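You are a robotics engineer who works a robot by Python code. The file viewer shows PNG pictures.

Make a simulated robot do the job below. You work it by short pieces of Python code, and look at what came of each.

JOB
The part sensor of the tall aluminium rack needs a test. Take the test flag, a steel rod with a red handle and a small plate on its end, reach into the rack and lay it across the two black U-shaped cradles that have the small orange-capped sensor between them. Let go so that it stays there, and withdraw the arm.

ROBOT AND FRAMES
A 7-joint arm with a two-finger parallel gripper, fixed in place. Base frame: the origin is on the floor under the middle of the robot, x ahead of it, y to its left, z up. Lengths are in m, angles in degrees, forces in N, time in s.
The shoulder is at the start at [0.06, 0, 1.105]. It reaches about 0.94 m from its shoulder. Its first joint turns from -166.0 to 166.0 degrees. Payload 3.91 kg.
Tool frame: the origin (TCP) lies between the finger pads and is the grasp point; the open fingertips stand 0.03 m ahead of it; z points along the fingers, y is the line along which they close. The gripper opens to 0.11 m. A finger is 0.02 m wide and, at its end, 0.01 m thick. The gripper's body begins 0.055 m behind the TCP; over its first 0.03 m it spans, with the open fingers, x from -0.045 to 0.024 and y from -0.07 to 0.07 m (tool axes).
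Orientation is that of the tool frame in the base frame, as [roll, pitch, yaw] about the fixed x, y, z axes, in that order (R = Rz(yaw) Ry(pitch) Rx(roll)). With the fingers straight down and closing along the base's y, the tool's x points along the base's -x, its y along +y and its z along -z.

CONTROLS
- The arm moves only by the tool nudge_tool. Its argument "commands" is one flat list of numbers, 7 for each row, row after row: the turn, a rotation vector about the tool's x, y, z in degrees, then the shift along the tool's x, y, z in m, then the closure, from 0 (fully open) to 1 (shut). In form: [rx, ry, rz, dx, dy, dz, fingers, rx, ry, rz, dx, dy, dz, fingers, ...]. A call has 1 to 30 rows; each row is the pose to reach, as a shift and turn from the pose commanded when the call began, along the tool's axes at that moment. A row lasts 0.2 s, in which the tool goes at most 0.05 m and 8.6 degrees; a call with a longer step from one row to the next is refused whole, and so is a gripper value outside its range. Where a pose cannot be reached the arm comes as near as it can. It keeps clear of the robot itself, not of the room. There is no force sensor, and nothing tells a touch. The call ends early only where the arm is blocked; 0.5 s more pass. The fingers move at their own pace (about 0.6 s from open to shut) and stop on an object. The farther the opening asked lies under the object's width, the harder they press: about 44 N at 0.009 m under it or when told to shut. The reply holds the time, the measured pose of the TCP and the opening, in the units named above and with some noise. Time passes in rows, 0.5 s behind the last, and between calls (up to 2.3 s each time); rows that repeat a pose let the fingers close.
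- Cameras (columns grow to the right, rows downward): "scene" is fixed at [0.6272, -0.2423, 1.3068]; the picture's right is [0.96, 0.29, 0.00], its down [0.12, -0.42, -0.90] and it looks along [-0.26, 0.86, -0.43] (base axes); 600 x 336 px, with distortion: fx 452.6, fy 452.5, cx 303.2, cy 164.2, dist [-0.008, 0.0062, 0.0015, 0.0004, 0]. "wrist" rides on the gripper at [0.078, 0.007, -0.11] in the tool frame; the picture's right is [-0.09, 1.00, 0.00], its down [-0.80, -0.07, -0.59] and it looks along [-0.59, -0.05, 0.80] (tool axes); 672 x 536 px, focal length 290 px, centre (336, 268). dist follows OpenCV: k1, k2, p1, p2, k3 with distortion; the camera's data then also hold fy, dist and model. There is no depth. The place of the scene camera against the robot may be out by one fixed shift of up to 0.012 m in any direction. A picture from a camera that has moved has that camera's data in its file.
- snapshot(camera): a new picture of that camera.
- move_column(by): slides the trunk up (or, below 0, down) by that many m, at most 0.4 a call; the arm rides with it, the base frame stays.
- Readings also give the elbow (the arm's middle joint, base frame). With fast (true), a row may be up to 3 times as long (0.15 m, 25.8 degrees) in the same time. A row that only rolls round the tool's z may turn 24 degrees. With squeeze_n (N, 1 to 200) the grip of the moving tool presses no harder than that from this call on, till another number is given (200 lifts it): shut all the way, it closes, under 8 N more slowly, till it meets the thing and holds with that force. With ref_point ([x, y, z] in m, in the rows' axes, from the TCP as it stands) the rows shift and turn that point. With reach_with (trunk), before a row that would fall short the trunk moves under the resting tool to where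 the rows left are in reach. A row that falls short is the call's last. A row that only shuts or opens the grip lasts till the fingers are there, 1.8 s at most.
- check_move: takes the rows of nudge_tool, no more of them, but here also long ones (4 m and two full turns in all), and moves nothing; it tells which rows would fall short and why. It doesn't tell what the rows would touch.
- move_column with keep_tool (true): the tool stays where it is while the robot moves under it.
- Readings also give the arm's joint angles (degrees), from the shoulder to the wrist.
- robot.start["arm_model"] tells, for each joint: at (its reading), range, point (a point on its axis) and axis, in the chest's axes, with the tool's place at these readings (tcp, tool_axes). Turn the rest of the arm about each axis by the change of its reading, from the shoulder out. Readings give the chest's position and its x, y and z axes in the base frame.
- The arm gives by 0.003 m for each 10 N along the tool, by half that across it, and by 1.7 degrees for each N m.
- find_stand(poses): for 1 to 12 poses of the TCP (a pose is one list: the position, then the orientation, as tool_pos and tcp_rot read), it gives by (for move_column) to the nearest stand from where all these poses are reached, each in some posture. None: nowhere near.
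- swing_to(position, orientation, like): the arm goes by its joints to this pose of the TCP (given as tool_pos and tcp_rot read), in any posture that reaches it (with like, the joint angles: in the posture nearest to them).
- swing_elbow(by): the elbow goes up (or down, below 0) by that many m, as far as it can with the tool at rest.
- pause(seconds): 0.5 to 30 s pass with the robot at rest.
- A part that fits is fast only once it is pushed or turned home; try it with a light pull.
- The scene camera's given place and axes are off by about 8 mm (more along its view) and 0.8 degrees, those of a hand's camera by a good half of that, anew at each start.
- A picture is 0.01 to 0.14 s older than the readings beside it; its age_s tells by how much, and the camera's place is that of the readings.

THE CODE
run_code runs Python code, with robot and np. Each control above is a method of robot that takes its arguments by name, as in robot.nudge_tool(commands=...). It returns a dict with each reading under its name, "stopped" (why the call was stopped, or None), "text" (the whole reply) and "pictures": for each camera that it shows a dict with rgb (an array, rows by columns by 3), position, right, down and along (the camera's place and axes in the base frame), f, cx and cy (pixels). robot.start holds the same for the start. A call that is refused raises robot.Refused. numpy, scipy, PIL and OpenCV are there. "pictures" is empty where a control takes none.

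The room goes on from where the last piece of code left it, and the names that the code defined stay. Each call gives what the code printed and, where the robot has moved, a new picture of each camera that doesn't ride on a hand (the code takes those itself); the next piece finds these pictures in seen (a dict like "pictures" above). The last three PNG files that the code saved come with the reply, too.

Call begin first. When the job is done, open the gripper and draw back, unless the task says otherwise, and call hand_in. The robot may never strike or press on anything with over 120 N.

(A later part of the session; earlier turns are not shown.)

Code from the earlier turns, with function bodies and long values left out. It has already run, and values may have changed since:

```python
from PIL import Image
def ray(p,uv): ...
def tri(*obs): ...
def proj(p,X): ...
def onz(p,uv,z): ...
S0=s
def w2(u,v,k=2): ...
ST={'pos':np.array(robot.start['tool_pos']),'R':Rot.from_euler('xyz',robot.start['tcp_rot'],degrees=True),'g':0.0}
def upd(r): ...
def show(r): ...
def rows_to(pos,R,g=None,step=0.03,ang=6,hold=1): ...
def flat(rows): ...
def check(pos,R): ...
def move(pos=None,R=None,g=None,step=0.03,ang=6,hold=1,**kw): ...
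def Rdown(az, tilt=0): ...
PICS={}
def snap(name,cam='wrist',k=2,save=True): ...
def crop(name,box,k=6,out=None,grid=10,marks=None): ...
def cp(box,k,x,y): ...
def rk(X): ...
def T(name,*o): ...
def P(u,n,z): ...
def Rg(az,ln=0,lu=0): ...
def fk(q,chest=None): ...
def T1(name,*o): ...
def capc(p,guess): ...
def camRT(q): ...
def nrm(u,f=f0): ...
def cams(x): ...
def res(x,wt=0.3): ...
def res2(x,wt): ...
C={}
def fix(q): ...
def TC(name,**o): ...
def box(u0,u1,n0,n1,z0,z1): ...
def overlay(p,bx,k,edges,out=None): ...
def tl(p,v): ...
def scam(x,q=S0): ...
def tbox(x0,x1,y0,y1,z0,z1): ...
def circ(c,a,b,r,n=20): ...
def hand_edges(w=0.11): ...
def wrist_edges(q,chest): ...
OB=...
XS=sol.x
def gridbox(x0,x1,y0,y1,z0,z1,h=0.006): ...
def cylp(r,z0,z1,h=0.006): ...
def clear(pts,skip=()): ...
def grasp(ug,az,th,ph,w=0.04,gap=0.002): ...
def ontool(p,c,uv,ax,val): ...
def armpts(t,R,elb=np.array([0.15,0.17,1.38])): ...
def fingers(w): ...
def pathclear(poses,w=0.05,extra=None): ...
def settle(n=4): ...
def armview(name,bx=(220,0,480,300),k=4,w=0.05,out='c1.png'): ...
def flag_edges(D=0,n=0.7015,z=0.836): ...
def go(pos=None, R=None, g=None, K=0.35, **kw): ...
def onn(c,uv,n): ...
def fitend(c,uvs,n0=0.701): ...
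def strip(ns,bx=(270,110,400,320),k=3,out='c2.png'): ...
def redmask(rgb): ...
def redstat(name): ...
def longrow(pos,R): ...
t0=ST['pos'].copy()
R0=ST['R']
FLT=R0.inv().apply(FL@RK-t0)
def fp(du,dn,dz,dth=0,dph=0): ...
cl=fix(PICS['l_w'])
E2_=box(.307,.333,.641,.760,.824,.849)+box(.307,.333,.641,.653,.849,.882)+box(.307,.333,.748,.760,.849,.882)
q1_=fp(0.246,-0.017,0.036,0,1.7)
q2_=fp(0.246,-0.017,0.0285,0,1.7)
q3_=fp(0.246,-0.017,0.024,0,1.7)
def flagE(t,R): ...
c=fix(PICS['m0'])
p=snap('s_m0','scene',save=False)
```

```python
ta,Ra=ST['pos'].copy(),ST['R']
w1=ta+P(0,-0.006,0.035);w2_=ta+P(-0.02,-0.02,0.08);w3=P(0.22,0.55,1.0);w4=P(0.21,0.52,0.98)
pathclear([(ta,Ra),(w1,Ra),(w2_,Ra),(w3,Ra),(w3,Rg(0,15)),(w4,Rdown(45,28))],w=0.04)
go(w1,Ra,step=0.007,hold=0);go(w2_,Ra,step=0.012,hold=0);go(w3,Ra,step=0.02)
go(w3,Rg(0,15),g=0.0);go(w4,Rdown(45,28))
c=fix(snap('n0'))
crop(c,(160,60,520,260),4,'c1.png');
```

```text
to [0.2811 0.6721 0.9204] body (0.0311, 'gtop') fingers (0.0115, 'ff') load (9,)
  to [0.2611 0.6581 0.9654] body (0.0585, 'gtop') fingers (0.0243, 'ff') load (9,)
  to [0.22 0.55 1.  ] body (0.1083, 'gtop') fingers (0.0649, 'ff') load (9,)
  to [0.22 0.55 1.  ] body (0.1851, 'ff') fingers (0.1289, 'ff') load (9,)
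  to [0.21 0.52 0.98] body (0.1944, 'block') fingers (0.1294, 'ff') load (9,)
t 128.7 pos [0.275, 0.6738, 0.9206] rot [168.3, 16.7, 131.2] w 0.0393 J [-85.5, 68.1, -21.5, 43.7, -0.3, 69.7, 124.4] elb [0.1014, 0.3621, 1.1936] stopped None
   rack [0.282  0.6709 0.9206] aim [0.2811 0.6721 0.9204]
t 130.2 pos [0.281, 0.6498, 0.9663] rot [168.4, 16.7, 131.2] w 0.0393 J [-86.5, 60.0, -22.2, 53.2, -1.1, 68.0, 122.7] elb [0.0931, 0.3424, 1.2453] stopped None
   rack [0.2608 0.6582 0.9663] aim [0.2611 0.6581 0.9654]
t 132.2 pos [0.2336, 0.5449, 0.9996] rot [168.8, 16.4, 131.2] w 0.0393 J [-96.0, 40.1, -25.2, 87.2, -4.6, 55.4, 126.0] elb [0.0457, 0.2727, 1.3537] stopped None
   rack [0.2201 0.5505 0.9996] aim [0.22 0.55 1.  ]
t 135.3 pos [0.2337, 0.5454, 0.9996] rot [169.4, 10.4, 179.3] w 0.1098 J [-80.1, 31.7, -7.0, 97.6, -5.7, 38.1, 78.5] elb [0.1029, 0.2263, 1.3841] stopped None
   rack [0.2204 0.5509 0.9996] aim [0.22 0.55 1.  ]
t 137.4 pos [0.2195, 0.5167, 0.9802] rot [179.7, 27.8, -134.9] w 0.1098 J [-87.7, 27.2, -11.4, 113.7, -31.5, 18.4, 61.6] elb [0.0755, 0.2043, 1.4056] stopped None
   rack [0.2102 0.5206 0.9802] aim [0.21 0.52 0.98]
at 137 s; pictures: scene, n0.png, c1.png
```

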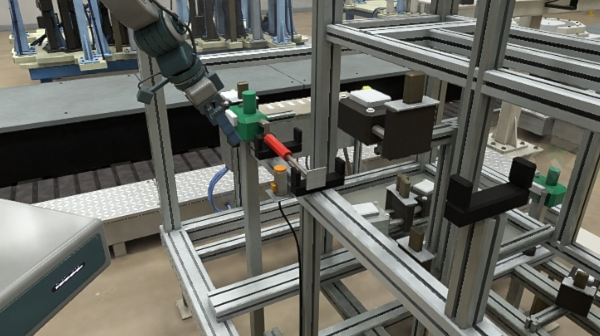

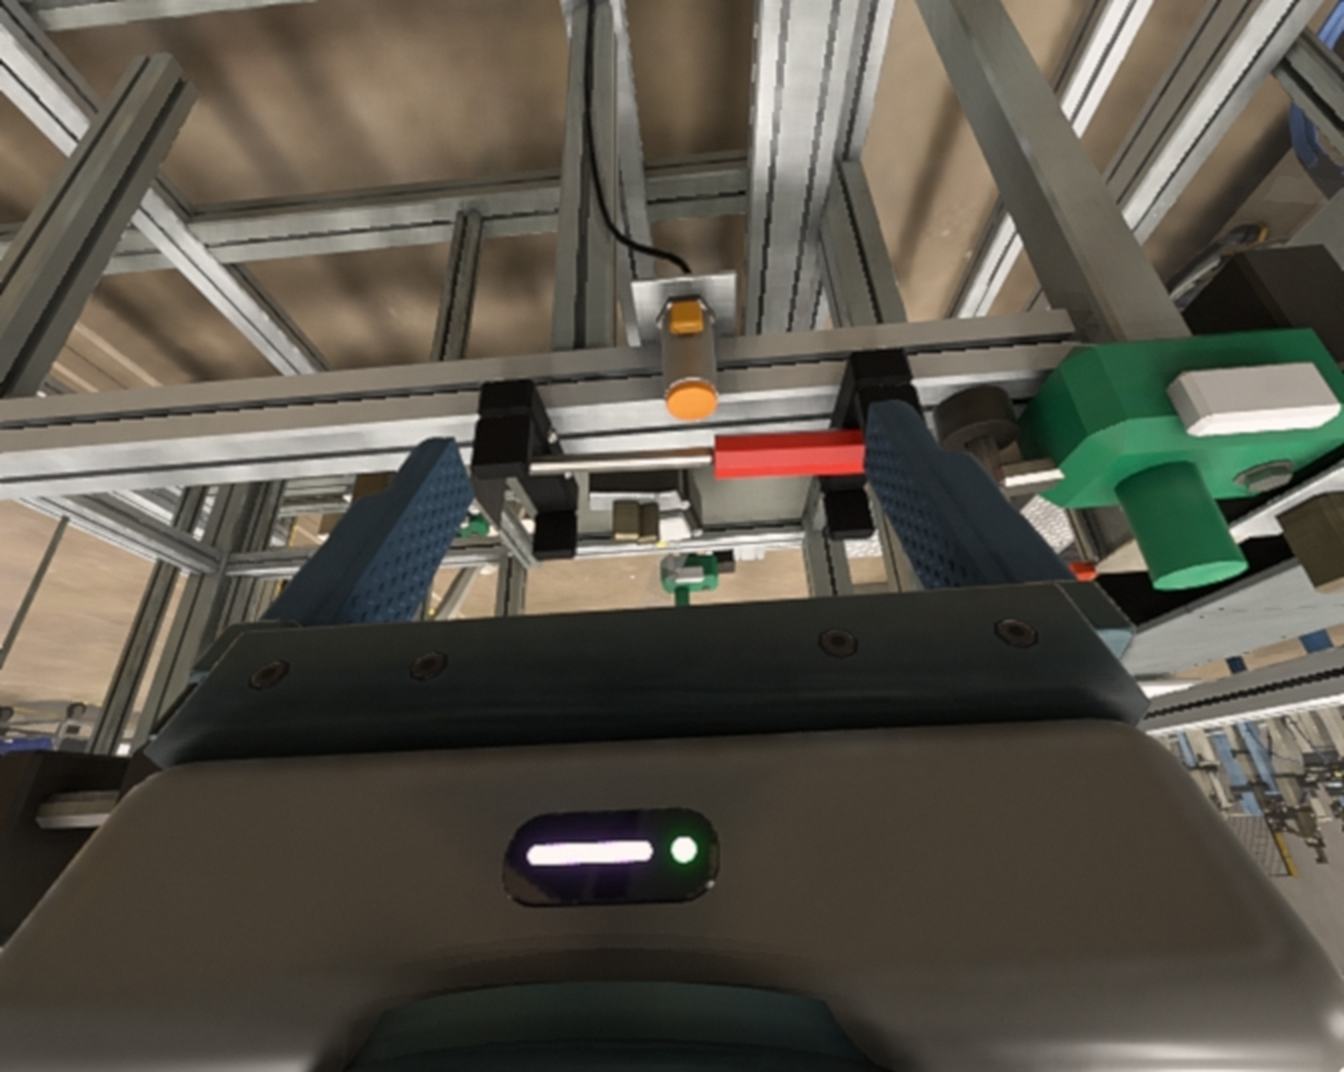

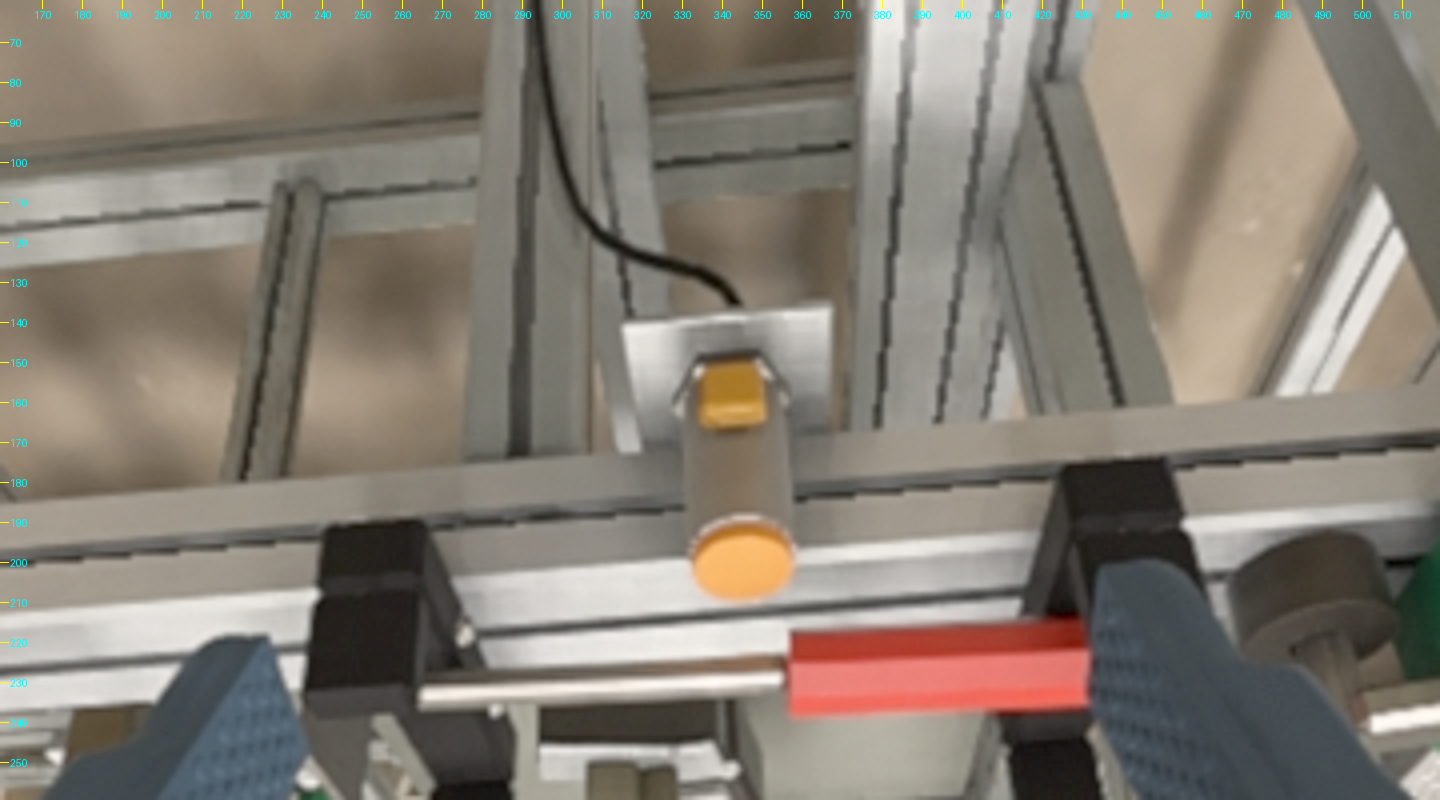

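```python
go(P(0.22,0.60,1.08),Rdown(45,22))
c=fix(snap('n1',save=False));crop(c,(200,60,500,260),5,'c1.png')
go(P(0.12,0.47,1.12),Rdown(25,5))
go(P(0.05,0.40,1.13),Rdown(0,0))
snap('s_end0','scene',save=False)
r=robot.pause(seconds=8);show(r)
snap('s_end1','scene',save=False)
strip(['s0','s_end0','s_end1'],(235,100,360,215),4,'c2.png')
for n in('s0','s_end1'):print(n,PICS[n]['rgb'][184:190,271:275].reshape(-1,3).mean(0))
d=np.abs(PICS['s_end1']['rgb'].astype(int)-S0['rgb'].astype(int)).max(2)
Image.fromarray(np.clip(d*3,0,255).astype(np.uint8)).resize((1200,672)).save('c3.png')
```

```text
t 139.1 pos [0.2693, 0.5793, 1.0803] rot [180.0, 22.0, -135.1] w 0.1098 J [-71.3, 29.3, 3.0, 88.3, -17.0, 44.1, 39.0] elb [0.1275, 0.2096, 1.3996] stopped None
   rack [0.2192 0.6001 1.0803] aim [0.22 0.6  1.08]
t 140.8 pos [0.2495, 0.4182, 1.1191] rot [-179.8, 5.0, -154.8] w 0.1098 J [-65.0, 12.1, 2.6, 104.9, -4.7, 59.4, 44.6] elb [0.1077, 0.1065, 1.4501] stopped None
   rack [0.1193 0.4721 1.1191] aim [0.12 0.47 1.12]
t 142.3 pos [0.2474, 0.3172, 1.1308] rot [179.8, 0.2, 179.7] w 0.1098 J [-60.7, 0.3, -1.2, 117.3, 0.0, 62.1, 59.9] elb [0.0795, 0.0309, 1.4652] stopped None
   rack [0.0494 0.3992 1.1308] aim [0.05 0.4  1.13]
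t 150.3 pos [0.2471, 0.3174, 1.1309] rot [179.8, 0.2, 179.8] w 0.1098 J [-60.7, 0.3, -1.1, 117.3, 0.0, 62.2, 59.8] elb [0.0795, 0.0309, 1.4652] stopped None
s0 [141.83333333 103.33333333  46.04166667]
s_end1 [146.58333333 106.66666667  47.25      ]
at 150 s; pictures: scene, c1.png, c2.png, c3.png
```

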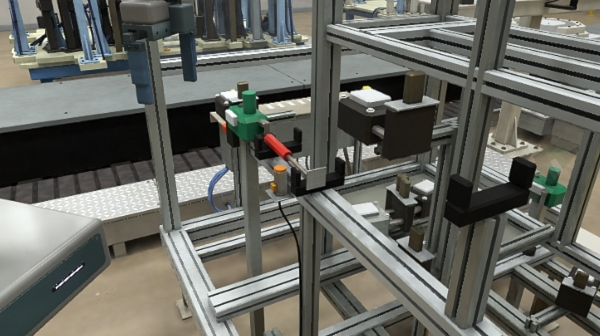

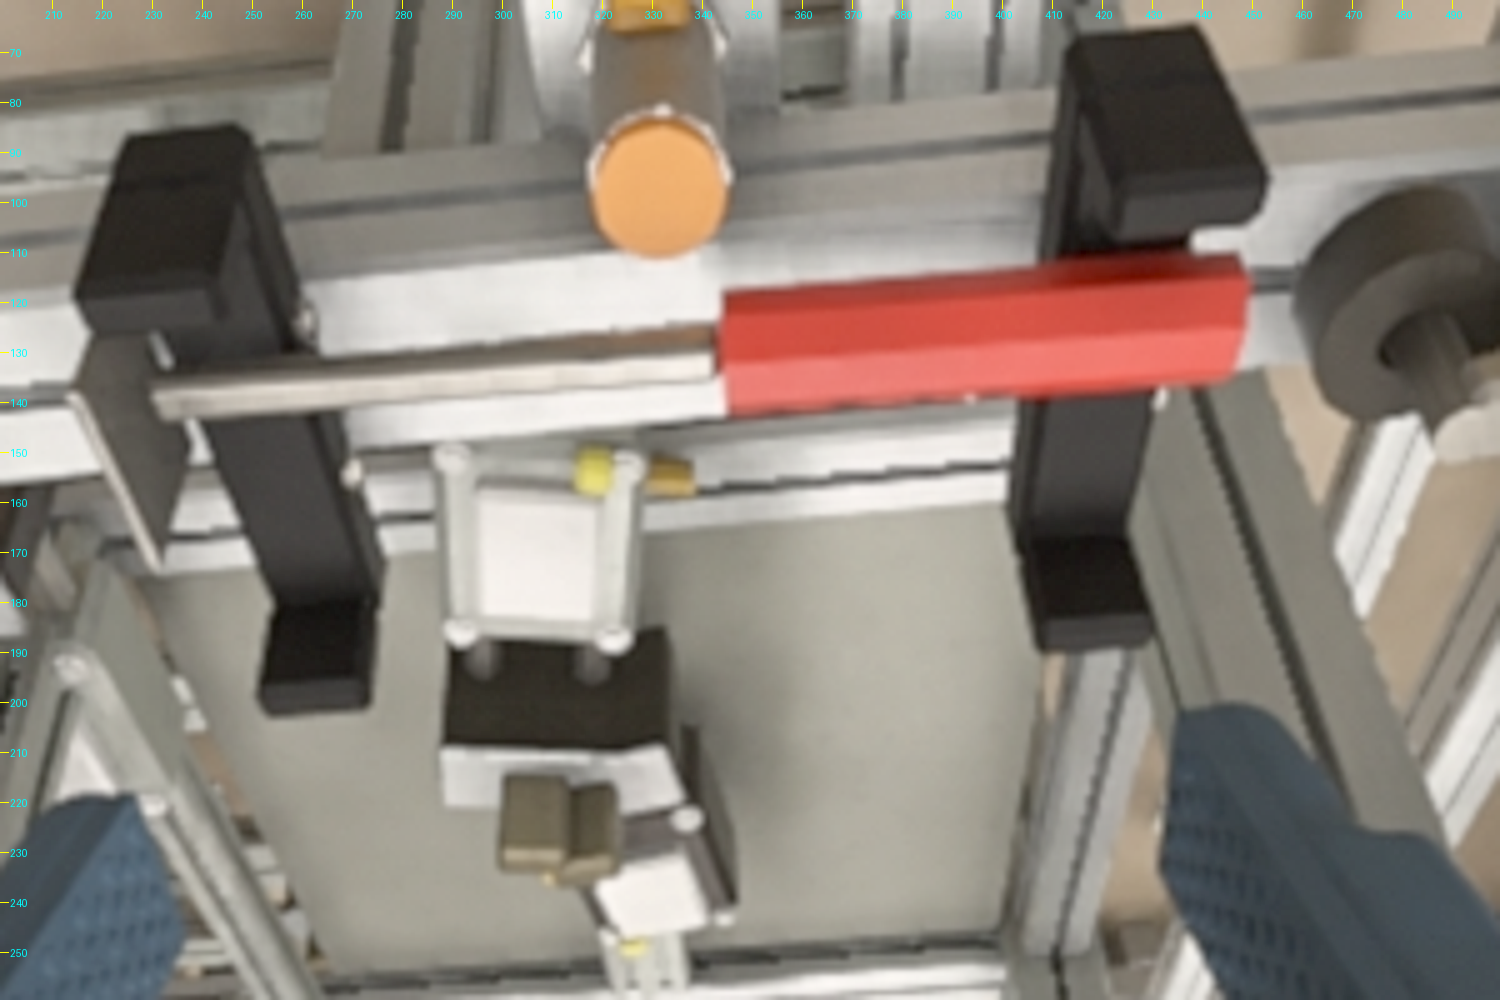

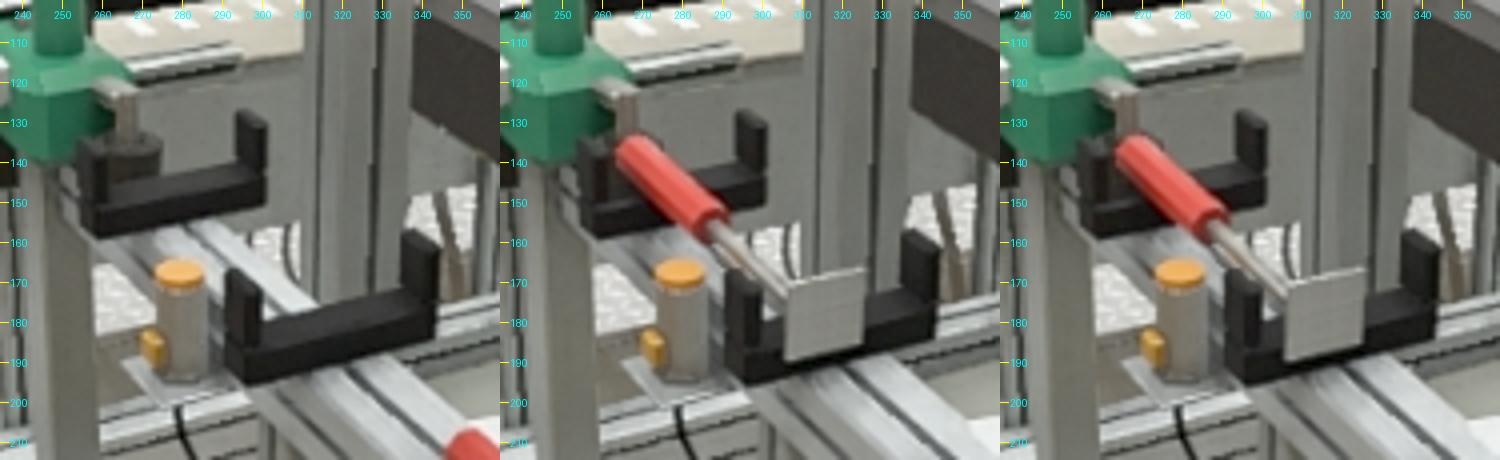

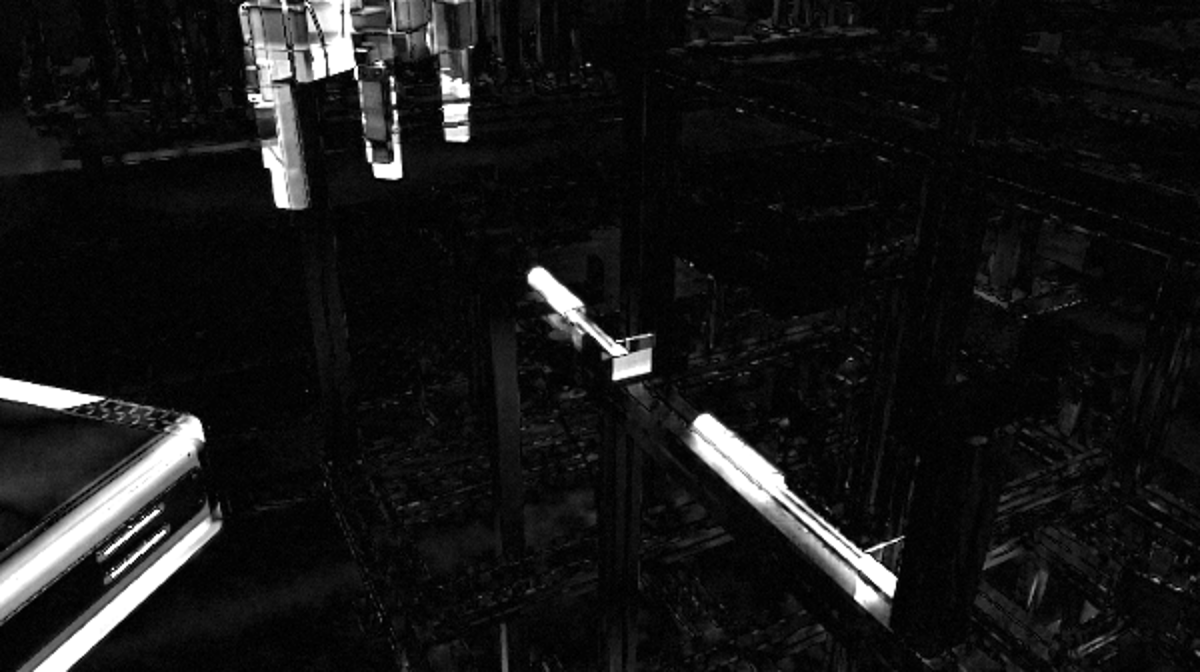

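Request:
hand_in()

```text
Handed in.
```

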